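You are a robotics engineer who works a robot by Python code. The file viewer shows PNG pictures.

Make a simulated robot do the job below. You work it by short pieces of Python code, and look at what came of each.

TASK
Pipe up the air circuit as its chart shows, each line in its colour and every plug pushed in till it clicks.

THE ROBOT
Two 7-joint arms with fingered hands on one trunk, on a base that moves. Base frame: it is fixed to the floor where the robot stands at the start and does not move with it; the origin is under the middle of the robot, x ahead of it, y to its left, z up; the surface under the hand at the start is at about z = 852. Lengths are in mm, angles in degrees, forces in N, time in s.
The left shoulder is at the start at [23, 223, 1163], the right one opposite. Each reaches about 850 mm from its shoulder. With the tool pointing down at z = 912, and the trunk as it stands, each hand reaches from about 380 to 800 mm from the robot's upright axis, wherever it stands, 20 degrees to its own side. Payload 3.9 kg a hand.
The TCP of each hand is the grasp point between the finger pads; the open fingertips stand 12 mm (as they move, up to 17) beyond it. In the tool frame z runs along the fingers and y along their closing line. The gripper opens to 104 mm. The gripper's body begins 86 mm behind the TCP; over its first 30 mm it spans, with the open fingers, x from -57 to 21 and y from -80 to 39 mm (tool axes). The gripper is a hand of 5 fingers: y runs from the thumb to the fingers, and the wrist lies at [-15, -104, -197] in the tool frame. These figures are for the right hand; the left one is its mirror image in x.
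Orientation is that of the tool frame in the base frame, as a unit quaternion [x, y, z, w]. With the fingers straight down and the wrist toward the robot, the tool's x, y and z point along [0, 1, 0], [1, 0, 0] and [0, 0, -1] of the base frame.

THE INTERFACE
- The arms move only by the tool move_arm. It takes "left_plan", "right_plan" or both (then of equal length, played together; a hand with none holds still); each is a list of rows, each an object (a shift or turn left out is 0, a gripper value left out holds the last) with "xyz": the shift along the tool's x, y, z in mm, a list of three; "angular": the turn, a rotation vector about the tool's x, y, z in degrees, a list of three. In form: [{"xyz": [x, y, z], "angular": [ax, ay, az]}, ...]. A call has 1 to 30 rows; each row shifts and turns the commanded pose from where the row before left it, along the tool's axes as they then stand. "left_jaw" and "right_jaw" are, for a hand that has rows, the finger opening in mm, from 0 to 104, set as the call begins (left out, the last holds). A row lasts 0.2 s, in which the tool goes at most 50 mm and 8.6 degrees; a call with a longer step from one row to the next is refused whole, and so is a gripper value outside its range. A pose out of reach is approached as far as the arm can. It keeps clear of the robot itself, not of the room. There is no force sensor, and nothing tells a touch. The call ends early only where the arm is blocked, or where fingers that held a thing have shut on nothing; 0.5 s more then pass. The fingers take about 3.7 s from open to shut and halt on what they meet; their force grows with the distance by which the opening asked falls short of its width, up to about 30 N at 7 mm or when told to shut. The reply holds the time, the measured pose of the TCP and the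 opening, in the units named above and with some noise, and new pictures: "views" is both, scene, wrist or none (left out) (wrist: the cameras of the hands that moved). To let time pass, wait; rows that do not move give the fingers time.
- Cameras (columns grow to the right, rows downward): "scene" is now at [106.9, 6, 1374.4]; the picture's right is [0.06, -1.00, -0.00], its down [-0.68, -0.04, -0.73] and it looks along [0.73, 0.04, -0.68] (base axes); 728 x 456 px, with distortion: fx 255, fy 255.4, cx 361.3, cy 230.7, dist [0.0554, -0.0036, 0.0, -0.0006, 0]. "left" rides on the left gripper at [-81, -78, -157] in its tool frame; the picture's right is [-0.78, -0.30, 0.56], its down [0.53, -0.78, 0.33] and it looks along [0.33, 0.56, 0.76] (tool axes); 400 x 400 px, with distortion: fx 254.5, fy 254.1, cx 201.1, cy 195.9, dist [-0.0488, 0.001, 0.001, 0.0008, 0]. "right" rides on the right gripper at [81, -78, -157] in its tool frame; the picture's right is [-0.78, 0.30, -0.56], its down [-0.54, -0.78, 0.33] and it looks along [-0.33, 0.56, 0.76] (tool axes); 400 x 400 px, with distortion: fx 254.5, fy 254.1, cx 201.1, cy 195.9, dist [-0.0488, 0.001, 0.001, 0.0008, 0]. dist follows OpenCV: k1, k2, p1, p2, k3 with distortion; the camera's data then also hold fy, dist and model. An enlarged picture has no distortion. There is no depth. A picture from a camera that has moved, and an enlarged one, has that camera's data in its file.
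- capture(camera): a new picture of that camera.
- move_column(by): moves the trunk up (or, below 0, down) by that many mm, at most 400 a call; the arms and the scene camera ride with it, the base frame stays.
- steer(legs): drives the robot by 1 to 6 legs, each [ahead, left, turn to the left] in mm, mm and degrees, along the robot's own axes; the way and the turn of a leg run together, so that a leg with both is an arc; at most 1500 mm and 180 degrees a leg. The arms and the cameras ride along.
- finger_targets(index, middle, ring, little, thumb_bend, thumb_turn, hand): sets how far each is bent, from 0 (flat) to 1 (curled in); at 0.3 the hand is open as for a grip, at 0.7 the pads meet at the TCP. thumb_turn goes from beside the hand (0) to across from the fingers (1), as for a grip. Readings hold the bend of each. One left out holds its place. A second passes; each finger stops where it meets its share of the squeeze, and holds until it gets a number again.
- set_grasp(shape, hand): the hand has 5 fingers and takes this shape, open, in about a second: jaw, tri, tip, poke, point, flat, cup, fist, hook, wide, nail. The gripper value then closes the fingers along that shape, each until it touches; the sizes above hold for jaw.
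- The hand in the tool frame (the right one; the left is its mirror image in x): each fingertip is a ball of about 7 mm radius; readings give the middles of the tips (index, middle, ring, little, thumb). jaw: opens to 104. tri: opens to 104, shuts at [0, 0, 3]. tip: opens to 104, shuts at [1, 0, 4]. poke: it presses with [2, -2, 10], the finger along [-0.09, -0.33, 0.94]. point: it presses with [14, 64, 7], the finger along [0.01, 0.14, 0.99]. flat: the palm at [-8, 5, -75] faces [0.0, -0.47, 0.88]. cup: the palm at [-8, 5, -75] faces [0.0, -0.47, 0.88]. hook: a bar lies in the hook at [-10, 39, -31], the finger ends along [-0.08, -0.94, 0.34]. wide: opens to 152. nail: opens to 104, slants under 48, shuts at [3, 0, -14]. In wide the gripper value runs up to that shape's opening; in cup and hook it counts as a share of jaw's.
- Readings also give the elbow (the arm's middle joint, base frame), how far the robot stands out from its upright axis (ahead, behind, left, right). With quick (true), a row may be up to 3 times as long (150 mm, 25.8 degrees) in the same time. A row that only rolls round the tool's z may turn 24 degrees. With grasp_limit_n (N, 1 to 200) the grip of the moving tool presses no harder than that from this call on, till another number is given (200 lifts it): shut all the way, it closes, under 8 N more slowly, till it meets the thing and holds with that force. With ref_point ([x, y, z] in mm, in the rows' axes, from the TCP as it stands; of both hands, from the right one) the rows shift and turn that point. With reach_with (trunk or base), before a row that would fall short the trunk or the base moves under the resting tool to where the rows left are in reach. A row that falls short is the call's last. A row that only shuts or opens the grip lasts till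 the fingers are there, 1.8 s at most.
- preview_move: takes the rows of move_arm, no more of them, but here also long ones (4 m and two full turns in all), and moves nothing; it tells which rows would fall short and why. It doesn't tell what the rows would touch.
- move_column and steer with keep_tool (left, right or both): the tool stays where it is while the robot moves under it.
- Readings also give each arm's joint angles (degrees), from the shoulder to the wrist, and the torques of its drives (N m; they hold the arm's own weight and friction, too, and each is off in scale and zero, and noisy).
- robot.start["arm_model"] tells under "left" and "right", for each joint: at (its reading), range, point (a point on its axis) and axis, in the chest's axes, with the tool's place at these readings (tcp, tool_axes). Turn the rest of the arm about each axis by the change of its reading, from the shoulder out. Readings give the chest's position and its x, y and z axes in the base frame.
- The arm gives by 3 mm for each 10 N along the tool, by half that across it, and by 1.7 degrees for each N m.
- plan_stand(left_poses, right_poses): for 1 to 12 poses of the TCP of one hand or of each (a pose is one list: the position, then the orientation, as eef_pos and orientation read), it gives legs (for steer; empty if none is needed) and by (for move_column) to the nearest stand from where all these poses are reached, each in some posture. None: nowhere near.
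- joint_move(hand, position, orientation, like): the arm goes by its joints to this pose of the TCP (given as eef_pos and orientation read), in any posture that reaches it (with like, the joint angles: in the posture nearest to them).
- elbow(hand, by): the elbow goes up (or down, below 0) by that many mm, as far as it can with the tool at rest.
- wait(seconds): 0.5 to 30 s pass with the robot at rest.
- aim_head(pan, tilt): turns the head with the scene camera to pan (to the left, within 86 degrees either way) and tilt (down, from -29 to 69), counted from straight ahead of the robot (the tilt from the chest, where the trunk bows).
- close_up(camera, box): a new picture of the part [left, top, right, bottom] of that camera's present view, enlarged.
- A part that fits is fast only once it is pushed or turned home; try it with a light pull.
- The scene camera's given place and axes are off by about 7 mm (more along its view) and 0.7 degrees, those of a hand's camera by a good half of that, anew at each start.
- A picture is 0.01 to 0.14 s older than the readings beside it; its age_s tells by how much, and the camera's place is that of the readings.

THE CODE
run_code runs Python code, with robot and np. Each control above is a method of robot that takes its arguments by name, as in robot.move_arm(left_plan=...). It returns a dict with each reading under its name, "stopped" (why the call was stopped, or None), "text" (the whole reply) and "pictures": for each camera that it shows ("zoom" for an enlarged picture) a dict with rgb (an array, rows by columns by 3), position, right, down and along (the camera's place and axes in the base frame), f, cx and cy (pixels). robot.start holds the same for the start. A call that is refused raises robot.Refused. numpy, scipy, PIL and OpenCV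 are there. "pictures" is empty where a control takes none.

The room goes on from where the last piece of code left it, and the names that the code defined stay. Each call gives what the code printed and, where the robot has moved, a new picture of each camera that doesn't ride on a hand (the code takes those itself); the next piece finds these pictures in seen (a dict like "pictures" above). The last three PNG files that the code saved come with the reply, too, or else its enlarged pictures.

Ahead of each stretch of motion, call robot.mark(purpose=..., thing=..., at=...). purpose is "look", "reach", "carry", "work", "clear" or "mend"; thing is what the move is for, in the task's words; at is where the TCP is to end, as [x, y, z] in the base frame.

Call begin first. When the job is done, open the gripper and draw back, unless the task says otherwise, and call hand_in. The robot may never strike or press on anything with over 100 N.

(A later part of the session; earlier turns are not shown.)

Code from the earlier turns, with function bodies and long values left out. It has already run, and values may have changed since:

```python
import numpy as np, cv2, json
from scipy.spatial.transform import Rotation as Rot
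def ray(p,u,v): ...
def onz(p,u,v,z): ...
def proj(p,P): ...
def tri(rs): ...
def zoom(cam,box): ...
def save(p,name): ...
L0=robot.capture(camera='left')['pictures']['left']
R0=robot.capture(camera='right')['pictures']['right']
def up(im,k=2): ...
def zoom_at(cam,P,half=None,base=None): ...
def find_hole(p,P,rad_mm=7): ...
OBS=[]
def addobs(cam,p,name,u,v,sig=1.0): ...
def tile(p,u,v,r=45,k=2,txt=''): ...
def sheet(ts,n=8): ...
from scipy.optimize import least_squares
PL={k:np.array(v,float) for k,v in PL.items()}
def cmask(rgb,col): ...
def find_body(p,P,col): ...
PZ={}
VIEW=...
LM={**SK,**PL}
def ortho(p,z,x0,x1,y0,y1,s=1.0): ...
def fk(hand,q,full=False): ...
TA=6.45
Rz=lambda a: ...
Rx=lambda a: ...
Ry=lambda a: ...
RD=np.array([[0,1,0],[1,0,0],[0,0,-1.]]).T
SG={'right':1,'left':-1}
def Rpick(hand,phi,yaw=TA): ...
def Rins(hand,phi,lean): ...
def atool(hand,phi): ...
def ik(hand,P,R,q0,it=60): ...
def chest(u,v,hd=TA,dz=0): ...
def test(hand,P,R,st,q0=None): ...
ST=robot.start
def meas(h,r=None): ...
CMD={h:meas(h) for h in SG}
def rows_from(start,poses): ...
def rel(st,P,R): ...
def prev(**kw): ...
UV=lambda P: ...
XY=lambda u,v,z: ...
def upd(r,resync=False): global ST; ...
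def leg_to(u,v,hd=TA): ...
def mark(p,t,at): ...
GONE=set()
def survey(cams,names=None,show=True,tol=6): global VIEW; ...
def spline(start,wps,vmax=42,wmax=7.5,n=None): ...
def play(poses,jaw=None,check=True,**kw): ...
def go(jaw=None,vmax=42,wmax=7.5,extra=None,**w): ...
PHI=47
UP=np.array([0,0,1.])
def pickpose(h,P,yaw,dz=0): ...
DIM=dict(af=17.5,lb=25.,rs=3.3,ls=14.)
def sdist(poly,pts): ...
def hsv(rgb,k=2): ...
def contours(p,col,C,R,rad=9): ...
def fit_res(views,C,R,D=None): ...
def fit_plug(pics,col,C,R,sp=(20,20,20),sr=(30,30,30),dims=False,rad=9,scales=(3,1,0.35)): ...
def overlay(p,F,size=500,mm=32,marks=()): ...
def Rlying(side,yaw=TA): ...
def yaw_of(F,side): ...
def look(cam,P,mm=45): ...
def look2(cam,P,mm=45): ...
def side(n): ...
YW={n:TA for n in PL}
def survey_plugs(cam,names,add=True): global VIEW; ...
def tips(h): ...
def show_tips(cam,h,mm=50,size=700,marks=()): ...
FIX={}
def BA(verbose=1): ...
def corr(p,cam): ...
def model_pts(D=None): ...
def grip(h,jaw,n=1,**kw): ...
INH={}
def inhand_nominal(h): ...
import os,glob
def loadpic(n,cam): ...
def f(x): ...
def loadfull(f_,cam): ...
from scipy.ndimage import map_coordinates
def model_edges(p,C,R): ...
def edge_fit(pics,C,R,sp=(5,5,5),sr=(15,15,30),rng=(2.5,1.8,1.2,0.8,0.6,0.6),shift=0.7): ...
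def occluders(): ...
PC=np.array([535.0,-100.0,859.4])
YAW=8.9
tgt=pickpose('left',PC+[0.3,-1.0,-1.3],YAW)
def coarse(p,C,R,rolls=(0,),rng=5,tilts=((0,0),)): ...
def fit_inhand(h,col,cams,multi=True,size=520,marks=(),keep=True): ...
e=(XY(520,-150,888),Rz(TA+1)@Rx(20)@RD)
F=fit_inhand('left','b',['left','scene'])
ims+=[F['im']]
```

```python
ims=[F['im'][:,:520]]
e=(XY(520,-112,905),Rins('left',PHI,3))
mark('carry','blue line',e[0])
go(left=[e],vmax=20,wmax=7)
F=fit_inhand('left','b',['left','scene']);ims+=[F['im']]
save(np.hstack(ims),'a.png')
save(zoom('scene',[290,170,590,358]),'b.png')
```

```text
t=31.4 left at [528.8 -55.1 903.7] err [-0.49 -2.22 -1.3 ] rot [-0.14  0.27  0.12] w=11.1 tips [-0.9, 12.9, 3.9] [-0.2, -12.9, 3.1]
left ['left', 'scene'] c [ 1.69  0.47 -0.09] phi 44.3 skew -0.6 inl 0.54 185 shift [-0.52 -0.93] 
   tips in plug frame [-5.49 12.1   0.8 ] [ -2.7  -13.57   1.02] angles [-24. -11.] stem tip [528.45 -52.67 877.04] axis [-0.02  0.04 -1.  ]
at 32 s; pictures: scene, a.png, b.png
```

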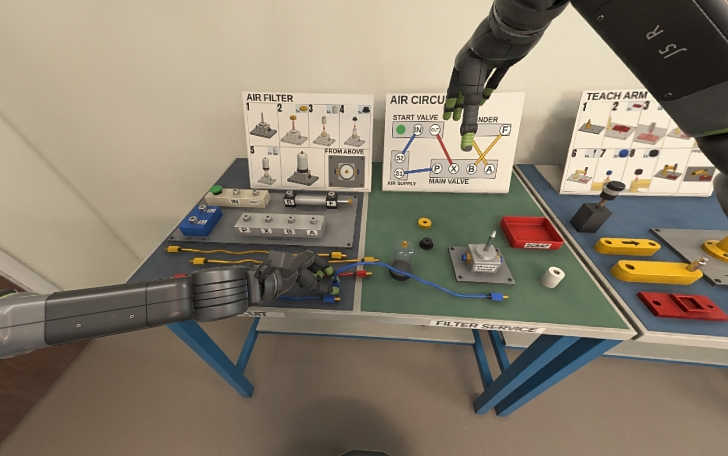

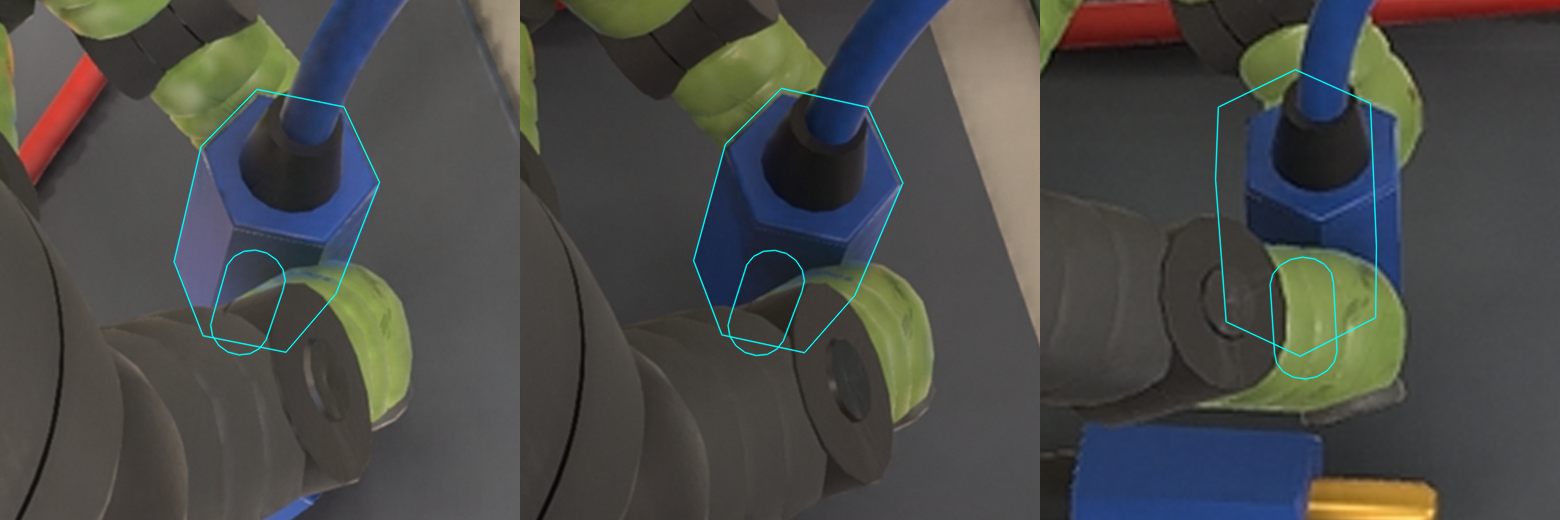

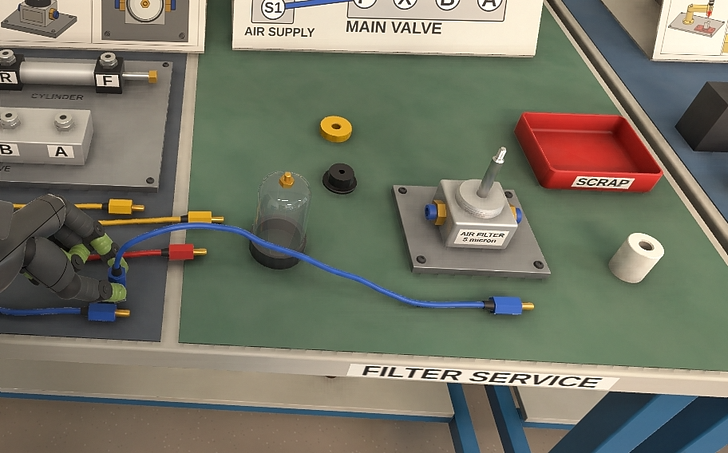

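```python
def multi_fit(ps,C,R,rolls=(0,),tilts=((0,0),),rng=5,sp=(3,3,3),sr=(15,15,30),shift=0.7):
    b=coarse(ps[0],C,R,rolls,rng,tilts);C1,R1=b[1],b[2]
    if len(ps)>1:
        Cs=[C1]+[coarse(p,C1,R1,(0,),rng+3)[1] for p in ps[1:]]
        P,e=tri([(p['position'],(c-p['position'])/np.linalg.norm(c-p['position'])) for p,c in zip(ps,Cs)])
        d=C1-ps[0]['position'];d/=np.linalg.norm(d);C1=C1+d*np.clip((P-C1)@d,-10,10)
    return edge_fit(ps,C1,R1,sp=sp if len(ps)>1 else (.5,.5,.5),sr=sr,shift=shift)
def fit_inhand(h,col,cams,multi=True,size=520,marks=(),keep=True):
    P,R=meas(h);c0,r0=inhand_nominal(h);c,r=INH.get(h) or (c0,r0)
    C=P+R@c;ps=[look(cam,C,34) for cam in cams];ps=[p for p in ps if p]
    for p in ps: p['occ']=occluders()
    d=C-ps[0]['position'];d/=np.linalg.norm(d);C=C+d*((R@(c0-c))@d)
    F=multi_fit(ps,C,R@r,(0,10,-10,20,-20,30) if multi else (0,),[(i,j) for i in(0,-8,8) for j in(0,-8,8)] if multi else((0,0),))
    c,r=R.T@(F['C']-P),R.T@F['R'];T=(np.array(ST[h+'_fingertips'])[[0,4]]-c)@r
    print(h,[p['cam'] for p in ps],'c',c,'phi',np.degrees(np.arctan2(r[2,2],-SG[h]*r[0,2])).round(1),'skew',np.degrees(np.arcsin(r[1,2])).round(1),'inl',round(F['inl'],2),F['n'],'shift',F['shift'],'\n   tips in plug frame',T[0],T[1],'stem tip',F['C']+F['R'][:,2]*25.6,'axis',F['R'][:,2].round(3).tolist())
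    F['inh']=(c,r);F['im']=np.hstack([overlay(p,F,size,mm=26,marks=list(marks)) for p in ps]);F['ps']=ps
    if keep: INH[h]=(c,r)
    return F
F=fit_inhand('left','b',['left','scene']);i0=F['im']
GONE.add('b2R')
g=onz(corr(seen['scene'],'scene'),496,296.5,859.4);print(g,UV(g))
p=look('scene',g);F=multi_fit([p],g,Rlying('R',8),tilts=[(i,0) for i in(-8,-4,0,4,8)],rng=8,sr=(10,.3,.3));PC=F['C'];PC=onz(p,*proj(p,PC)[0],859.4);YAW=yaw_of(F,'R');print(PC,YAW,F['inl'])
save(np.hstack([i0,overlay(p,F,520)]),'a.png')
tgt=pickpose('right',PC,YAW,32)
mark('reach','right plug of the blue line',pickpose('right',PC,YAW)[0])
upd(robot.set_grasp(shape='tip',hand='right'));CMD['right']=meas('right')
go(right=[(tgt[0]+[-15,-10,100],tgt[1]),tgt],jaw={'right':28})
save(np.hstack([up(robot.capture(camera=c)['pictures'][c]) for c in('left','right')]),'b.png')
```

```text
left ['left', 'scene'] c [3.75 2.21 3.55] phi 43.3 skew -0.3 inl 0.8 177 shift [ 1.03 -0.02] 
   tips in plug frame [-4.3  10.36 -3.2 ] [ -1.13 -15.26  -3.1 ] stem tip [530.37 -52.89 872.99] axis [-0.021, 0.06, -0.998]
[ 590.59 -405.79  859.4 ] [ 541.27 -469.57  859.4 ]
[ 590.53 -404.97  859.4 ] 8.148957368751798 0.851063829787234
t=36.4 right at [ 589.1 -401.1  892.4] err [-1.07  1.34 -1.39] rot [ 0.23 -0.02 -0.09] w=28.6 tips [0.4, 20.6, 4.4] [-0.2, -22.3, 3.1]
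at 36 s; pictures: scene, a.png, b.png
```

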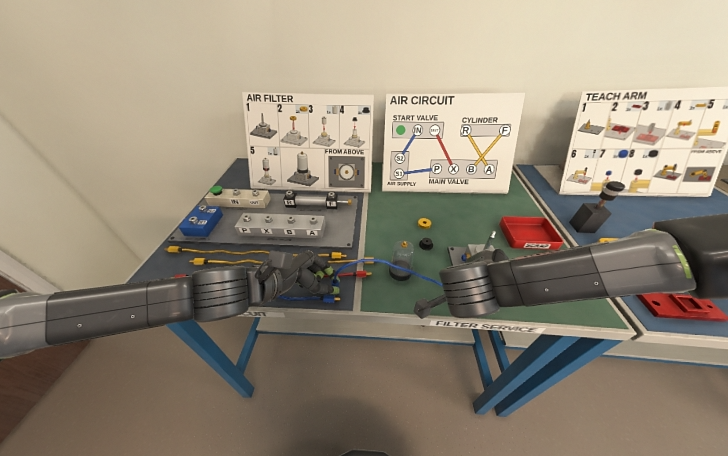

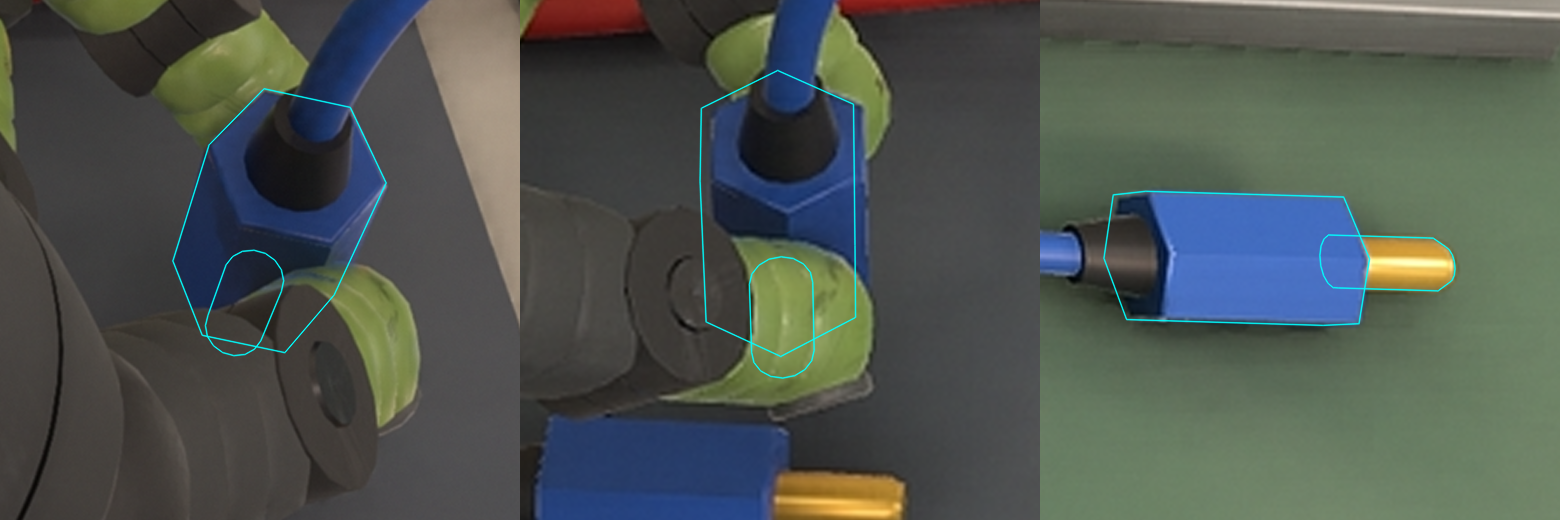

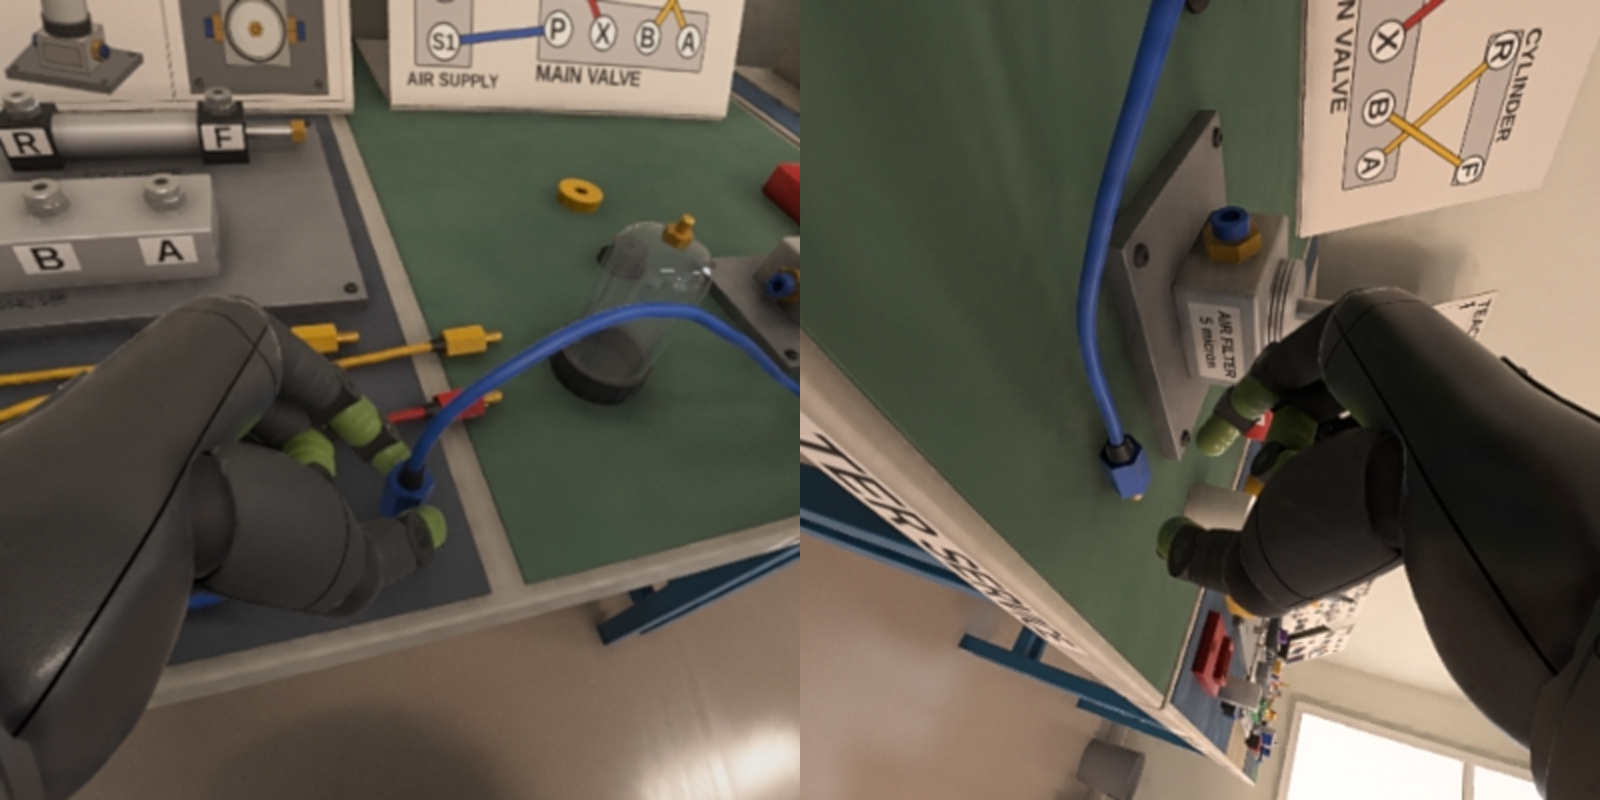

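```python
def newview():
    global VIEW
    VIEW=max(o['view'] for o in OBS)+1
def add_fit(name,pc,C,sig=None):
    u,v=proj(pc,C)[0];d=np.linalg.norm(C-pc['position']);addobs(pc['cam'],pc['raw'],name,u,v,sig or max(1,500/d))
LM['b2R2']=PC.copy();PL['b2R2']=PC;GONE.add('b2R2')
newview();add_fit('b2R2',p,PC)
p2=look('right',PC,34);F=multi_fit([p2],PC,Rlying('R',YAW),rng=8,sr=(1,.3,.3));print(F['C']-PC,F['inl'])
newview();add_fit('b2R2',p2,F['C'])
survey(['left'],['A','B','R','F'])
BA()
p2=corr(p2['raw'],'right');F=multi_fit([p2],LM['b2R2'],Rlying('R',YAW),rng=8,sr=(1,.3,.3));print(LM['b2R2'],F['C'],F['inl'])
save(np.hstack([overlay(p2,F,700),show_tips('right','right',35)]),'a.png')
```

```text
[-0.02 -1.04  2.81] 0.6369047619047619
cost 60.6 n 88 rms mm 0.22 max 0.75
scene [-2.04  1.37 23.7  -0.22 -0.41 -0.04] [1.16 1.57 3.34 0.12 0.09 0.07] f% -0.76 0.48
left [ 0.43  0.25  7.18  0.55 -0.05  0.1 ] [0.7  1.36 1.4  0.09 0.09 0.07] f% 0.46 0.29
right [-2.57  1.56  0.01  0.1  -0.09 -0.41] [0.95 1.45 2.08 0.1  0.11 0.1 ] f% 0.3 0.39
[ 589.87 -402.51  860.33] [ 590.06 -402.58  860.39] 0.6153846153846154
at 36 s; pictures: survey.png, a.png
```

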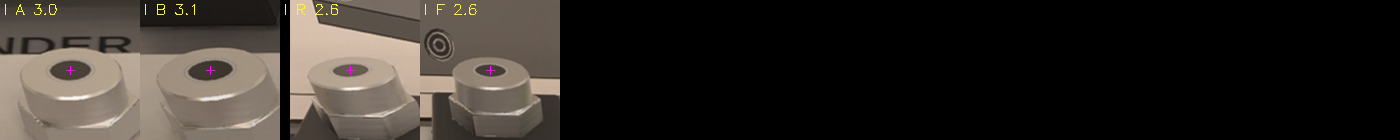

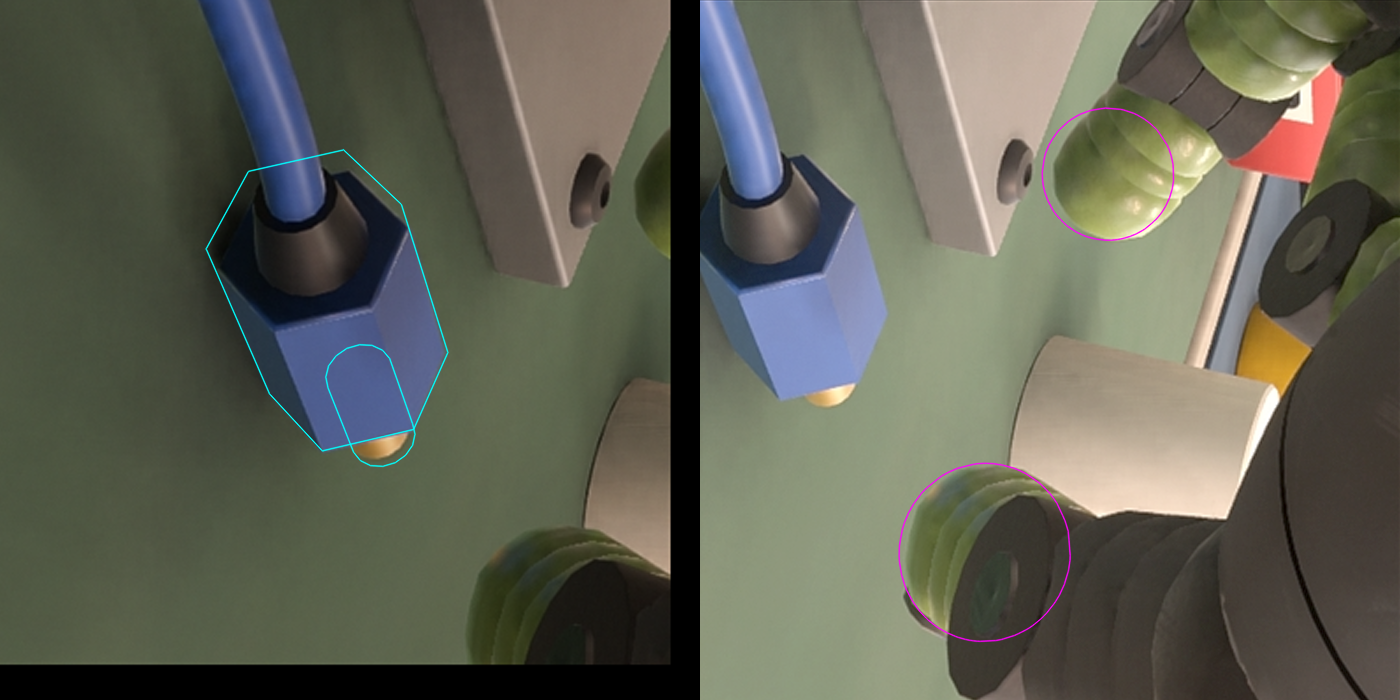

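```python
def edge_fit(pics,C,R,sp=(5,5,5),sr=(15,15,30),rng=(2.5,1.8,1.2,0.8,0.6,0.6),shift=0.7,dims=False):
    m_=6+2*len(pics);x=np.zeros(m_+4);un=lambda x:(C+x[:3],R@Rot.from_rotvec(x[3:6],degrees=True).as_matrix())
    hl=DIM['lb']/2
    def sc_(P,x):
        if not dims: return P
        a,l,r,s=x[m_:];st=np.linalg.norm(P[:,:2],axis=1)<5;Q=P.copy()
        Q[~st]*=[1+a/DIM['af'],1+a/DIM['af'],1+l/DIM['lb']];Q[st,:2]*=1+r/DIM['rs'];Q[st,2]=hl+l/2+(P[st,2]-hl)*(1+s/DIM['ls']);return Q
    for p in pics:
        if 'lab' not in p: p['lab']=cv2.GaussianBlur(np.sqrt(p['rgb'].astype(np.float32)*255),(0,0),0.8)
    for rg in rng:
        C1,R1=un(x);M=[];tot=0
        for k,p in enumerate(pics):
            P,T=model_edges(p,C1,R1);s=p['f']/((C1-p['position'])@p['along'])
            if len(P)==0: continue
            Q=sc_(P,x);q=proj(p,Q@R1.T+C1);t=proj(p,(Q+T*.1)@R1.T+C1)-q;t/=np.linalg.norm(t,axis=1)[:,None];n=np.stack([-t[:,1],t[:,0]],1)
            q=q+x[6+2*k:8+2*k]*s
            w=max(rg*s,2.0);o=np.arange(-w,w+.01,.25);g=0
            for dt in(-1,0,1):
                S=q[:,None]+n[:,None]*o[None,:,None]+t[:,None]*dt
                g=g+np.stack([map_coordinates(p['lab'][...,c],[S[...,1]+n[:,1:]*.7,S[...,0]+n[:,:1]*.7],order=1,mode='nearest')-map_coordinates(p['lab'][...,c],[S[...,1]-n[:,1:]*.7,S[...,0]-n[:,:1]*.7],order=1,mode='nearest') for c in range(3)],2)/3
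            g=np.linalg.norm(g,axis=2);i=(g*np.exp(-.5*(o/w)**2*.6)).argmax(1);gm=g[np.arange(len(i)),i];ok=(gm>5)&(i>0)&(i<len(o)-1)
            if ok.any(): M.append((k,p,s,P[ok],n[ok],(q+n*o[i][:,None])[ok]))
            tot+=len(P)
        sc=max(rg/2.5,0.2)
        def f(x,raw=False):
            C1,R1=un(x);r=np.concatenate([((proj(p,sc_(P,x)@R1.T+C1)+x[6+2*k:8+2*k]*s-m)*n).sum(1)/s for k,p,s,P,n,m in M])
            if raw: return r
            r=r/sc;return np.concatenate([r/np.sqrt(1+r*r),x[:3]/sp,x[3:6]/sr,x[6:8]/0.02,x[8:m_]/shift,x[m_:]/2])
        sol=least_squares(f,x,max_nfev=15);x=sol.x
    r=f(x,True);C1,R1=un(x)
    return dict(C=C1,R=R1,inl=float((abs(r)<.25).sum()/tot),n=tot,cost=-float((abs(r)<.25).sum()/tot),shift=x[8:m_],D={k:round(float(DIM[k]+v),2) for k,v in zip(DIM,x[m_:])},sd=np.sqrt(np.diag(np.linalg.inv(sol.jac.T@sol.jac)))[:6])
ts=[]
for cam,n in [('left','y2R'),('scene','y1L'),('scene','y1R'),('scene','y2L')]:
    p=look(cam,LM[n],34);F=edge_fit([p],LM[n],Rlying(n[-1],YW[n]),sp=(1,1,1),sr=(5,.3,.3),dims=True);print(cam,n,F['D'],F['inl'],F['C']-LM[n]);ts.append(overlay(p,F,500))
for cam,n in [('right','b1R'),('right','rR'),('left','rL'),('left','b1L')]:
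    p=corr(PZ[cam,n],cam);F=edge_fit([p],LM[n],Rlying(n[-1],YW[n]),sp=(1,1,1),sr=(5,.3,.3),dims=True);print(cam,n,F['D'],F['inl'],F['C']-LM[n])
for dy in (0,-5,5):
    F=multi_fit([p2],LM['b2R2'],Rlying('R',YAW+dy),rng=8,sr=(10,.3,.3));F=edge_fit([p2],F['C'],F['R'],sp=(1,1,1),sr=(10,.3,.3),dims=True);print(F['C'],yaw_of(F,'R'),F['D'],F['inl']);ts.append(overlay(p2,F,500))
save(sheet(ts,4),'a.png')
```

```text
left y2R {'af': 14.93, 'lb': 23.71, 'rs': 3.17, 'ls': 13.31} 0.8823529411764706 [-0.59  1.62 -1.24]
scene y1L {'af': 14.94, 'lb': 26.01, 'rs': 3.08, 'ls': 13.6} 0.6229508196721312 [ 0.24 -1.51 -1.51]
scene y1R {'af': 14.67, 'lb': 23.85, 'rs': 2.12, 'ls': 12.78} 0.59 [-0.36 -0.14 -0.35]
scene y2L {'af': 14.85, 'lb': 23.88, 'rs': 3.04, 'ls': 13.46} 0.8655913978494624 [ 0.6  -2.27 -1.75]
right b1R {'af': 15.03, 'lb': 24.06, 'rs': 3.15, 'ls': 13.07} 1.0 [ 0.64 -0.47  0.09]
right rR {'af': 14.9, 'lb': 23.73, 'rs': 3.12, 'ls': 13.24} 0.9895833333333334 [0.4  0.23 0.08]
left rL {'af': 15.02, 'lb': 23.65, 'rs': 3.15, 'ls': 13.23} 0.927461139896373 [ 0.79 -0.74 -0.08]
left b1L {'af': 14.99, 'lb': 23.79, 'rs': 3.2, 'ls': 13.33} 0.9578947368421052 [ 0.95 -1.32 -0.46]
[ 589.57 -403.39  860.83] 3.2735375467228645 {'af': 14.82, 'lb': 20.51, 'rs': 3.0, 'ls': 11.69} 0.8538011695906432
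[ 589.54 -403.35  860.86] 3.2169442100476586 {'af': 14.81, 'lb': 20.49, 'rs': 2.99, 'ls': 11.65} 0.8538011695906432
[ 589.63 -403.5   860.78] 3.271074075168485 {'af': 14.83, 'lb': 20.55, 'rs': 3.02, 'ls': 11.62} 0.8538011695906432
at 36 s; pictures: a.png
```

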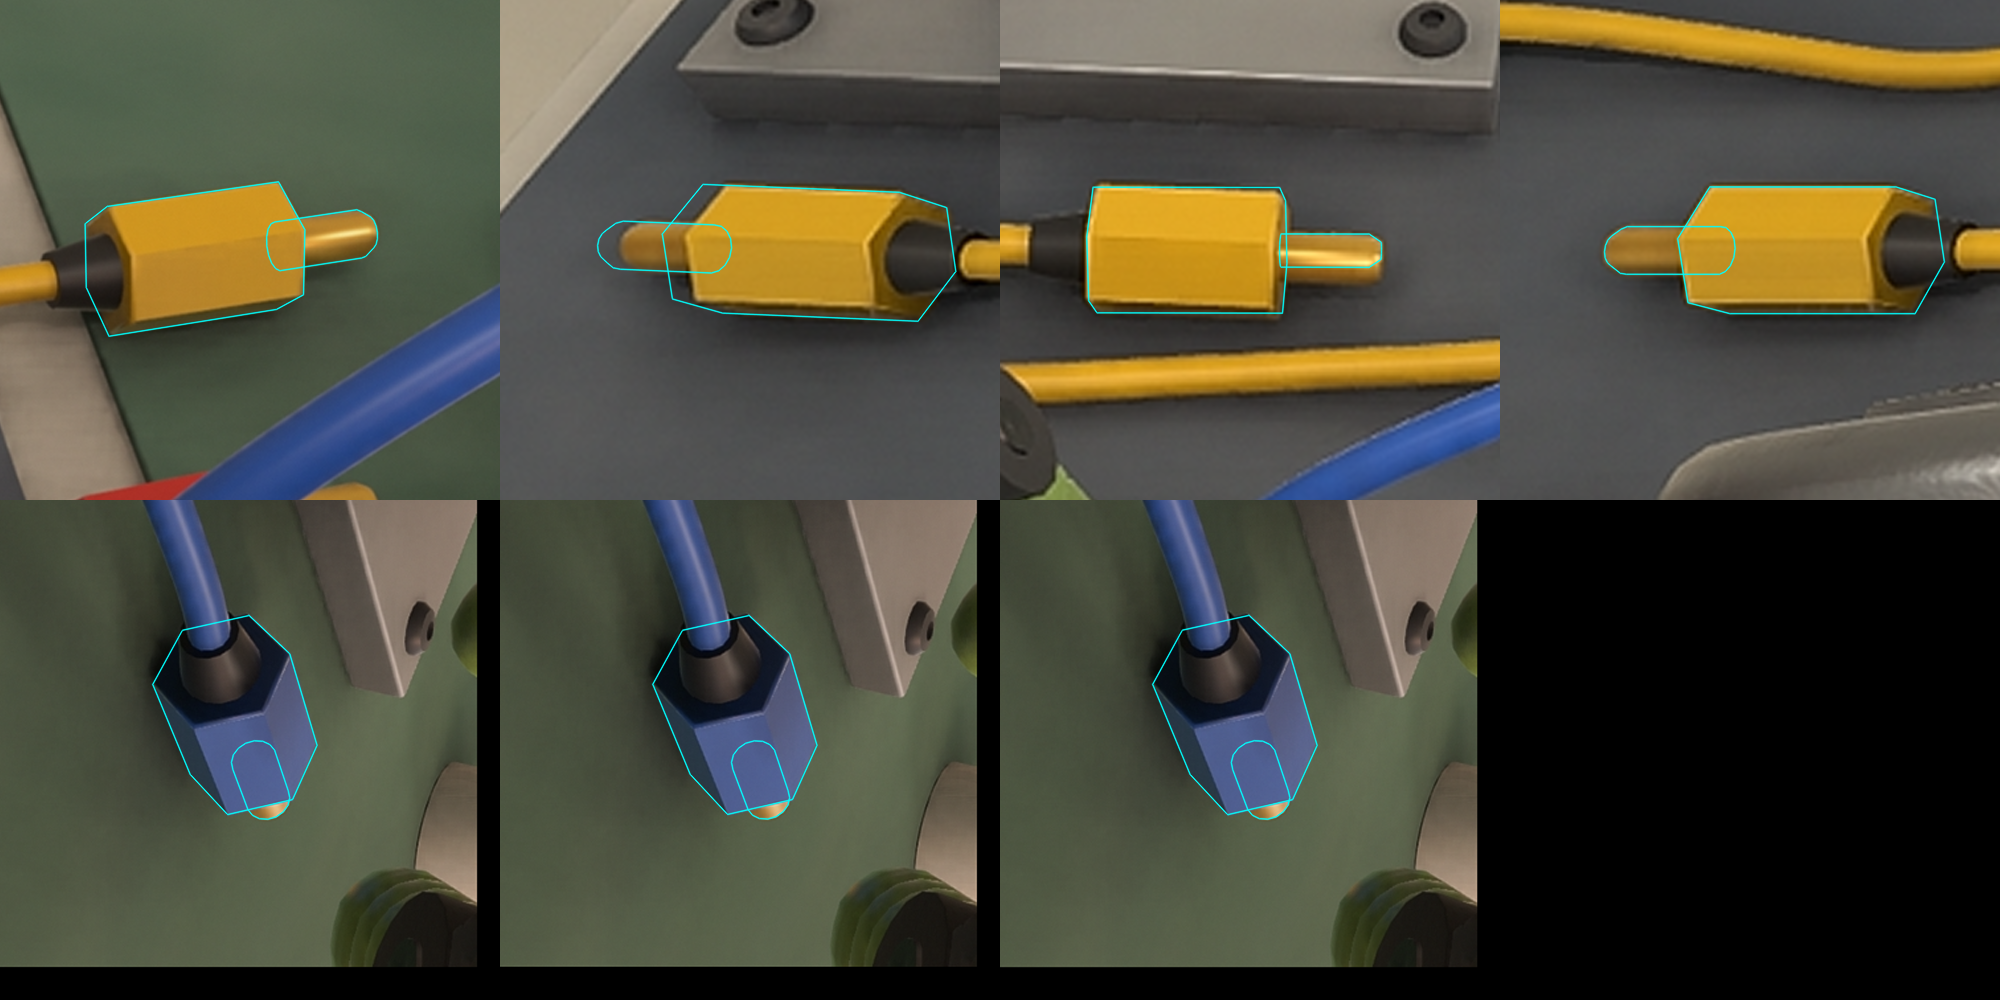

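```python
DIM.update(af=14.97,lb=23.8,rs=3.15,ls=13.25)
OBS[:]=[o for o in OBS if o['name']!='b2R2'];PL.pop('b2R2');BA()
fs=sorted(glob.glob('pics/*_zoom.json'));cand=[]
for f_ in fs[-40:]:
    j=json.load(open(f_))
    if j['position'][2]>1350 and j['cx']<-300: cand.append(f_)
print(cand);ps_=loadpic(int(cand[-1].split('/')[1].split('_')[0]),'scene');p2=corr(p2['raw'],'right')
F=multi_fit([p2,ps_],PC,Rlying('R',6),tilts=[(i,j) for i in(-4,0,4) for j in(-8,-4,0,4,8)],rng=8,sr=(10,10,10),shift=2);print(F['C'],F['R'],yaw_of(F,'R'),F['inl'],F['shift'])
F1=multi_fit([ps_],PC,Rlying('R',6),tilts=[(i,j) for i in(-4,0,4) for j in(-8,-4,0,4,8)],rng=8,sr=(10,10,10));print(F1['C'],F1['R'],F1['inl'])
save(np.hstack([overlay(p2,F,600),overlay(ps_,F,600),show_tips('right','right',35,600)]),'a.png')
```

```text
cost 59.1 n 86 rms mm 0.22 max 0.73
scene [-1.65  2.09 24.46 -0.17 -0.44 -0.02] [1.18 1.69 3.46 0.13 0.09 0.07] f% -0.77 0.48
left [ 0.76  0.16  7.38  0.56 -0.06  0.09] [0.77 1.42 1.44 0.09 0.09 0.07] f% 0.47 0.3
right [-1.79  2.35  0.69  0.14 -0.16 -0.35] [1.26 1.56 2.15 0.11 0.14 0.1 ] f% 0.29 0.41
['pics/304_zoom.json']
[ 589.24 -402.92  861.64] [[ 0.02  0.99  0.14]
 [ 0.05  0.14 -0.99]
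 [-1.    0.03 -0.04]] 8.335919527035172 0.6676056338028169 [-2.22 -0.28]
[ 590.56 -401.9   859.74] [[ 0.03  0.99  0.13]
 [ 0.01  0.13 -0.99]
 [-1.    0.03 -0.  ]] 0.9042553191489362
at 36 s; pictures: a.png
```

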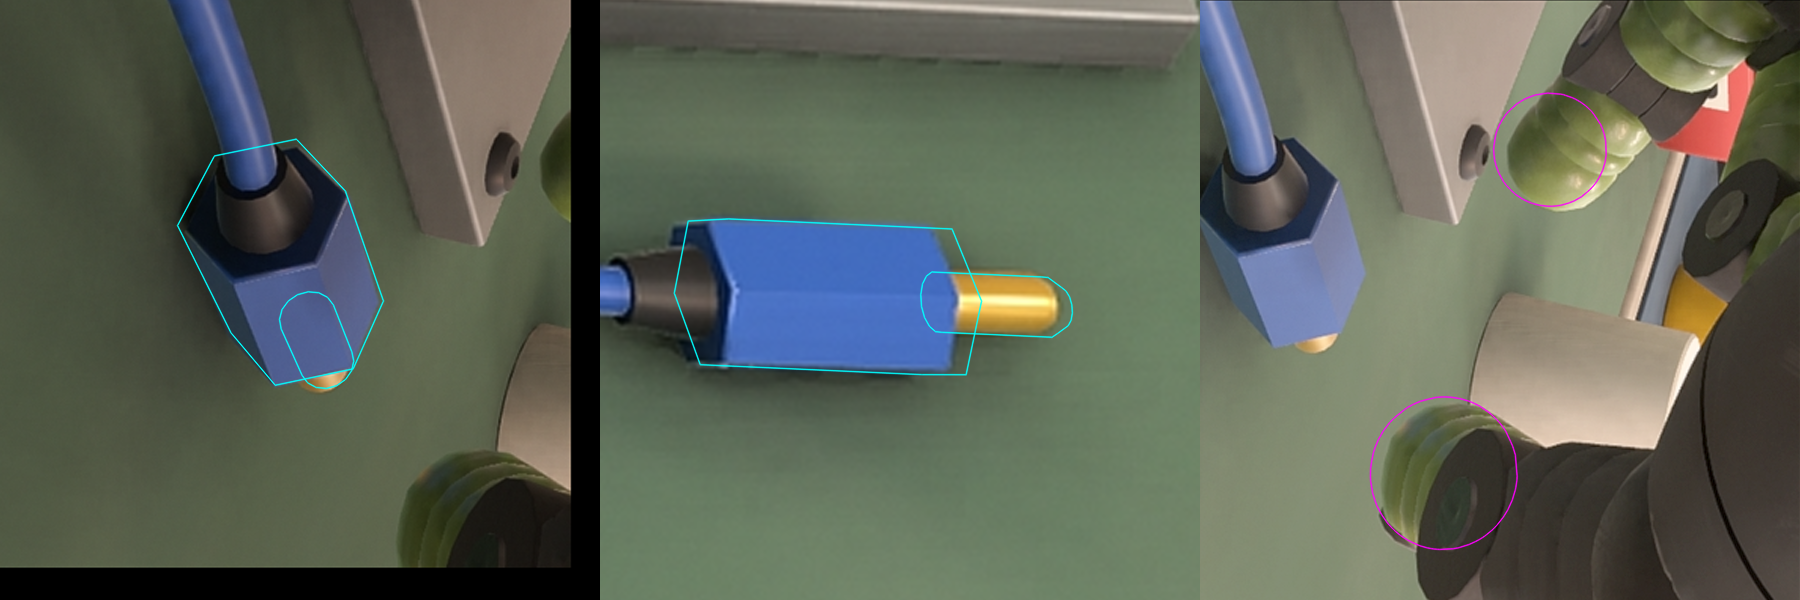

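```python
def add_tip_obs(cam,h,du,dv,sig=0.5):
    T=tips(h)[[0,4]].mean(0);p=look(cam,T,35);u,v=proj(p,T)[0];s=p['f']/((T-p['position'])@p['along'])
    newview();n=f'tip{VIEW}';FIX[n]=(T,sig);addobs(cam,p['raw'],n,u+du*s,v+dv*s,1)
add_tip_obs('right','right',1.4,0.6,0.4)
BA()
p2=corr(p2['raw'],'right')
for d in (0,6,12):
    F=multi_fit([p2],PC+[0,-d,0],Rlying('R',6),tilts=[(i,j) for i in(-4,0,4) for j in(-8,-4,0,4,8)],rng=8,sr=(10,10,10));F=edge_fit([p2],F['C'],F['R'],sp=(9,9,9));print(F['C'],F['R'][:,2],yaw_of(F,'R'),F['inl'],F['sd'])
save(np.hstack([overlay(p2,F,600),show_tips('right','right',35,600),show_tips('left','left',35,600)]),'a.png')
```

```text
cost 60.0 n 87 rms mm 0.22 max 0.73
scene [-2.11  1.75 25.22 -0.17 -0.43 -0.01] [1.14 1.42 3.27 0.12 0.09 0.07] f% -0.74 0.48
left [ 0.43 -0.06  7.65  0.58 -0.05  0.11] [0.62 0.93 1.18 0.09 0.09 0.07] f% 0.58 0.29
right [-3.14  1.98  0.77  0.17 -0.07 -0.33] [0.71 0.67 1.94 0.11 0.12 0.1 ] f% 0.35 0.4
[ 590.89 -405.3   859.32] [ 0.12 -0.99 -0.06] 6.842986859142383 0.7916666666666666 [0.38 0.64 0.3  0.22 0.21 0.36]
[ 590.91 -405.32  859.31] [ 0.12 -0.99 -0.06] 6.842561433033797 0.7916666666666666 [0.38 0.64 0.3  0.22 0.21 0.36]
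[ 590.93 -405.36  859.29] [ 0.12 -0.99 -0.06] 6.832416948931707 0.7857142857142857 [0.38 0.64 0.3  0.22 0.21 0.36]
at 36 s; pictures: a.png
```

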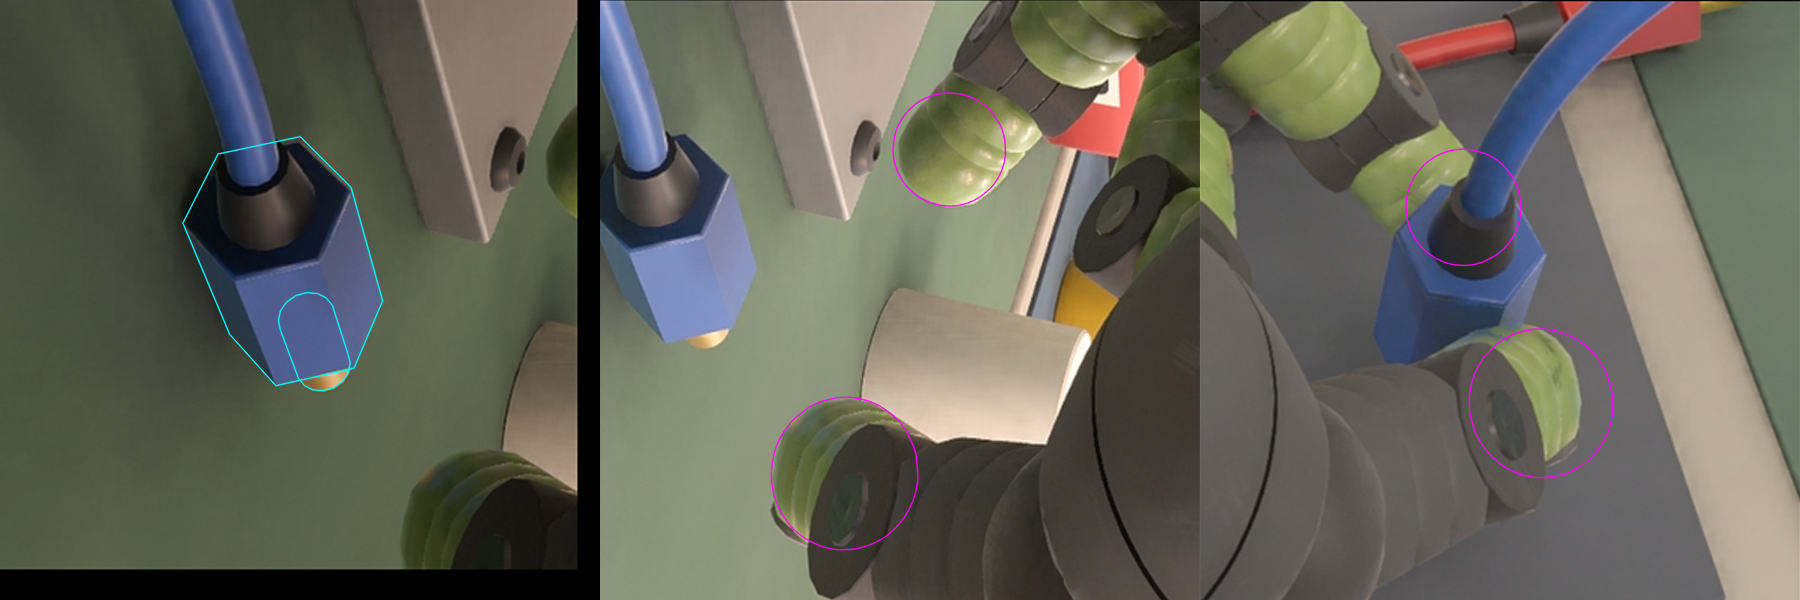

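```python
PC=np.array([590.9,-405.0,859.5]);YAW=7
print(ST['left_fingertips'],ST['left_bend'],ST['left_eef_pos'],CMD['left'][0],ST['left_gripper_width'],ST['chest position'])
for h in SG:
    q=robot.capture(camera=h)['pictures'][h];P,R=meas(h);print(h,R.T@(q['position']-P),q['age_s'],R.T@q['right'],R.T@q['down'],R.T@q['along'])
for h,q in(('left',L0),('right',R0)):
    P,R=meas(h,robot.start);print(h,R.T@(q['position']-P))
F=fit_inhand('left','b',['left','scene']);save(np.hstack([F['im'],show_tips('scene','left',26,520)]),'a.png')
```

```text
[[-0.9, 12.9, 3.9], [8.1, -2.6, -58.9], [25.1, -4.1, -65.1], [36.4, -5.1, -69.3], [-2.3, -13.7, 3.0]] [0.65, 1.0, 1.0, 1.0, 0.66, 1.0] [528.4, -55.6, 903.7] [529.29 -52.88 905.  ] 11.2 [93.6, -191.1, 1166.3]
right [  79.23  -77.62 -157.54] 0.015 [-0.78  0.3  -0.56] [-0.54 -0.78  0.33] [-0.33  0.56  0.76]
left [ -80.35  -77.73 -159.01] 0.022 [-0.78 -0.3   0.56] [ 0.53 -0.78  0.33] [0.33 0.56 0.76]
left [ -79.97  -78.84 -157.4 ]
right [  81.52  -76.72 -157.38]
left ['left', 'scene'] c [3.19 1.9  1.95] phi 43.8 skew -5.2 inl 0.9 182 shift [ 0.1  -0.67] 
   tips in plug frame [-5.55 10.19 -2.6 ] [ -2.55 -16.28  -1.81] stem tip [527.44 -53.35 874.64] axis [-0.104, 0.037, -0.994]
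at 36 s; pictures: a.png
```

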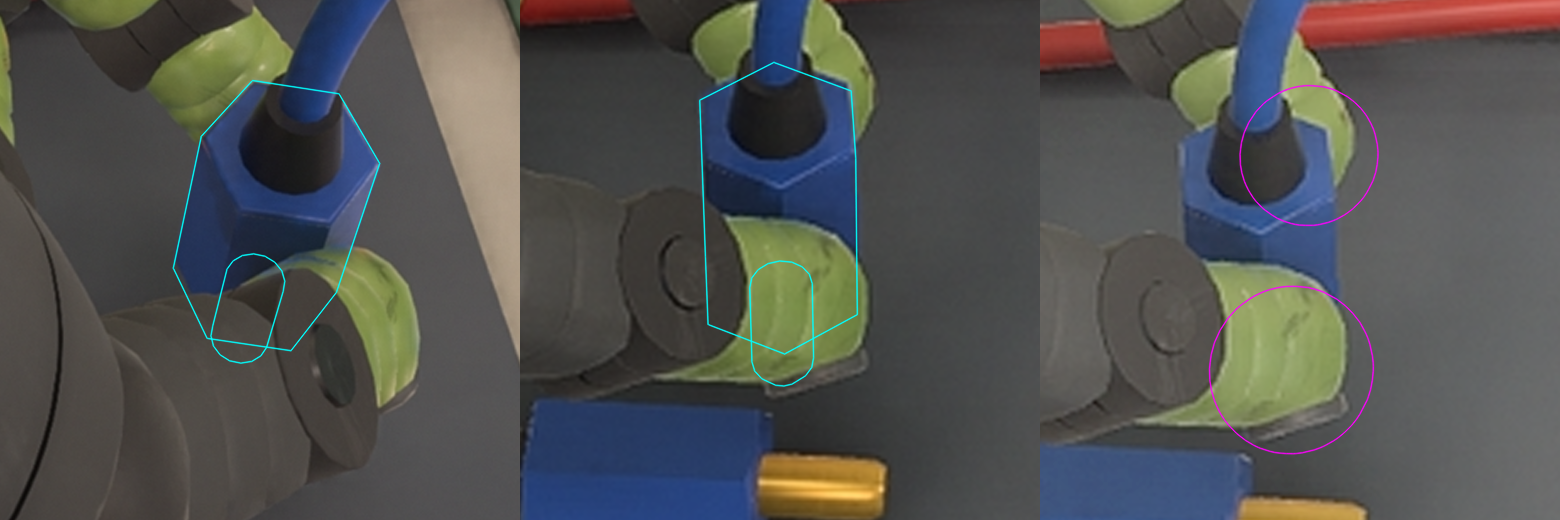

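```python
COFF={'left':np.array([-81,-78,-157.]),'right':np.array([81,-78,-157.])}
CROT={}
for h,q in(('left',L0),('right',R0)):
    P,R=meas(h,robot.start);CROT[h]=R.T@np.stack([q['right'],q['down'],q['along']],1)
Mx=np.diag([-1,1,1.]);M=(CROT['right']+Mx@CROT['left']@Mx)/2;U,_,Vt=np.linalg.svd(M);CROT['right']=U@Vt;CROT['left']=Mx@CROT['right']@Mx
meas_r=meas;_c={}
def meas(h,r=None):
    if r is not None: return meas_r(h,r)
    key=(h,ST['time'])
    if key not in _c:
        q=robot.capture(camera=h)['pictures'][h];U,_,Vt=np.linalg.svd(np.stack([q['right'],q['down'],q['along']],1));R=U@Vt@CROT[h].T;_c[key]=(q['position']-R@COFF[h],R)
    return _c[key]
OBS[:]=[o for o in OBS if not o['name'].startswith('tip')];BA()
for h in SG: print(h,meas(h)[0]-CMD[h][0],meas_r(h)[0]-CMD[h][0],Rot.from_matrix(meas(h)[1]@CMD[h][1].T).as_rotvec(degrees=True))
def pinch(h,PC,yaw,thing,col,purpose='reach',off=None):
    tgt=pickpose(h,np.r_[PC[:2],858.1]+XY(0.5,0,0),yaw)
    if off is not None: tgt=(tgt[0]-off,tgt[1])
    mark(purpose,thing,tgt[0])
    go(**{h:[tgt]},vmax=14)
    grip(h,0,1,grasp_limit_n=5)
    INH.pop(h,None);F=fit_inhand(h,col,[h]);return [F['im']]
ims=pinch('right',np.array([590.3,-404.3]),7,'right plug of the blue line','b')
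mark('carry','blue line',CMD['right'][0]+[0,0,8])
go(right=[(CMD['right'][0]+[0,0,8],CMD['right'][1])],vmax=8)
F=fit_inhand('right','b',['right'],False);ims+=[F['im']]
save(np.hstack(ims+[show_tips('right','right',26,520)]),'a.png')
```

```text
cost 59.1 n 86 rms mm 0.22 max 0.73
scene [-1.65  2.09 24.46 -0.17 -0.44 -0.02] [1.18 1.69 3.46 0.13 0.09 0.07] f% -0.77 0.48
left [ 0.76  0.16  7.38  0.56 -0.06  0.09] [0.77 1.42 1.44 0.09 0.09 0.07] f% 0.47 0.3
right [-1.79  2.35  0.69  0.14 -0.16 -0.35] [1.26 1.56 2.15 0.11 0.14 0.1 ] f% 0.29 0.41
right [-0.52  0.74 -0.11] [-1.07  1.34 -1.39] [ 0.28  0.12 -0.03]
left [-0.67 -0.94 -0.13] [-0.89 -2.72 -1.3 ] [-0.2   0.19  0.18]
t=37.9 right at [ 591.31 -401.59  861.84] err [0.83 0.12 1.36] rot [-0.03  0.    0.13] w=28.6 tips [0.4, 20.6, 4.4] [-1.8, -21.1, 2.8]
t=39.6 right at [ 590.64 -399.99  863.37] err [0.16 1.71 2.88] rot [ 0.08 -0.2   0.19] w=10.3 tips [0.6, 13.9, 4.6] [-0.5, -13.0, 2.8]
right ['right'] c [-1.17  0.23  3.85] phi 54.4 skew -0.0 inl 0.81 88 shift [] 
   tips in plug frame [ 2.52 13.56 -0.43] [ -0.69 -13.21  -1.24] stem tip [ 594.52 -428.73  858.29] axis [0.124, -0.984, -0.129]
t=41.0 right at [ 589.95 -401.28  868.71] err [-0.54  0.43  0.23] rot [0.25 0.16 0.12] w=12.1 tips [0.7, 13.0, 3.8] [-0.4, -13.7, 2.9]
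right ['right'] c [-1.02 -0.58  3.57] phi 55.4 skew -0.4 inl 0.76 88 shift [] 
   tips in plug frame [ 2.3  13.47 -0.89] [ -0.6  -13.11  -0.8 ] stem tip [ 592.71 -429.76  863.15] axis [0.115, -0.982, -0.151]
at 41 s; pictures: scene, a.png
```

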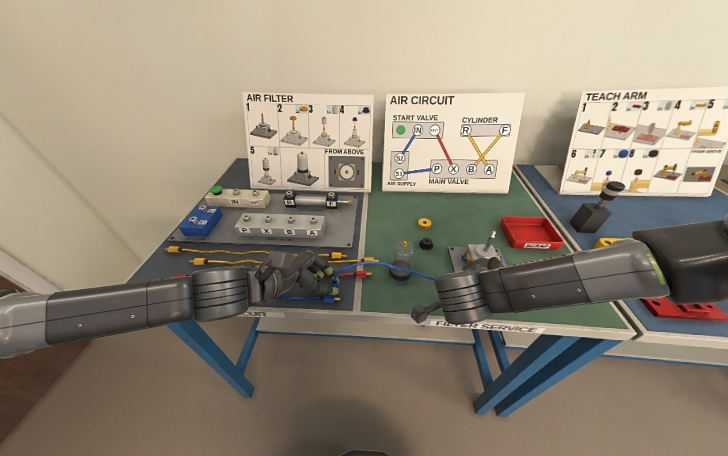

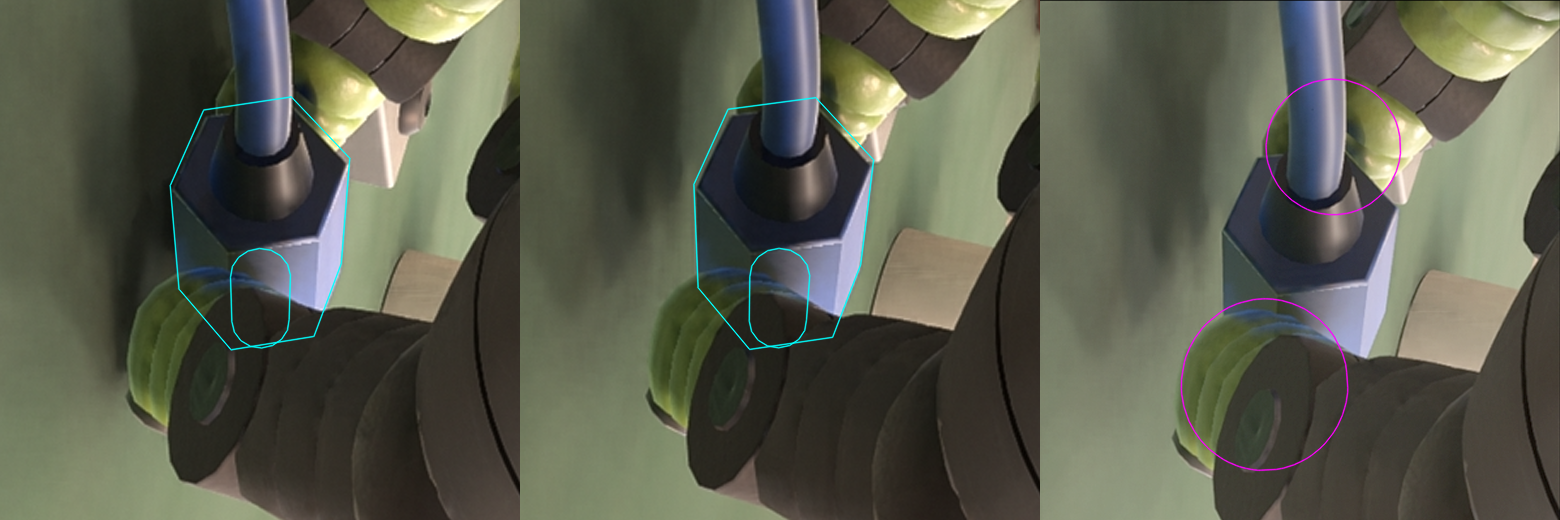

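```python
def Rvert(h,lean):
    R=Rins(h,PHI,lean);a=R@INH[h][1][:,2];ax=np.cross(a,-UP);n=np.linalg.norm(ax)
    return Rot.from_rotvec(ax/n*np.arcsin(n)).as_matrix()@R if n>1e-6 else R
P0,R0_=CMD['right'];eR=(XY(520,-370,1010),Rvert('right',5));eL=(XY(520,-112,1010),CMD['left'][1])
mark('carry','blue line',eR[0])
pr=[(P0+[0,0,k],R0_) for k in(2,6,12)]
pr+=spline(pr[-1],[(XY(532,-440,925),Rz(TA)@Rx(-25)@RD),eR],25,7.5)
pl=spline(CMD['left'],[eL],n=len(pr))
play({'right':pr,'left':pl},{'right':0},grasp_limit_n=12)
F=fit_inhand('right','b',['right','scene','left']);i1=F['im']
F=fit_inhand('left','b',['left','scene','right']);i2=F['im']
save(i1,'a.png');save(i2,'c.png')
save(np.hstack([up(robot.capture(camera=c)['pictures'][c]) for c in('left','right')]),'b.png')
```

```text
t=45.5 right at [ 558.38 -308.82 1012.71] err [0.11 0.42 2.71] rot [0.34 0.15 0.2 ] w=10.0 tips [1.4, 12.9, 5.3] [1.1, -14.2, 2.6]
t=45.5 left at [ 528.65  -53.96 1010.16] err [-0.64 -1.09  0.16] rot [-0.23  0.14  0.14] w=11.5 tips [-0.9, 12.9, 3.9] [-1.1, -13.1, 3.1]
right ['right', 'scene'] c [-4.09  2.    8.84] phi 52.4 skew -3.0 inl 0.8 204 shift [-0.79 -0.7 ] 
   tips in plug frame [ 3.18 10.31 -6.71] [ -1.26 -16.55  -7.26] stem tip [ 559.22 -308.29  977.58] axis [-0.045, -0.048, -0.998]
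left ['left', 'scene'] c [3.08 0.79 3.74] phi 44.4 skew -4.3 inl 0.86 153 shift [ 0.51 -0.48] 
   tips in plug frame [-4.94 11.18 -3.63] [  0.05 -14.32  -2.38] stem tip [527.32 -53.42 979.83] axis [-0.084, 0.028, -0.996]
at 46 s; pictures: scene, a.png, c.png, b.png
```

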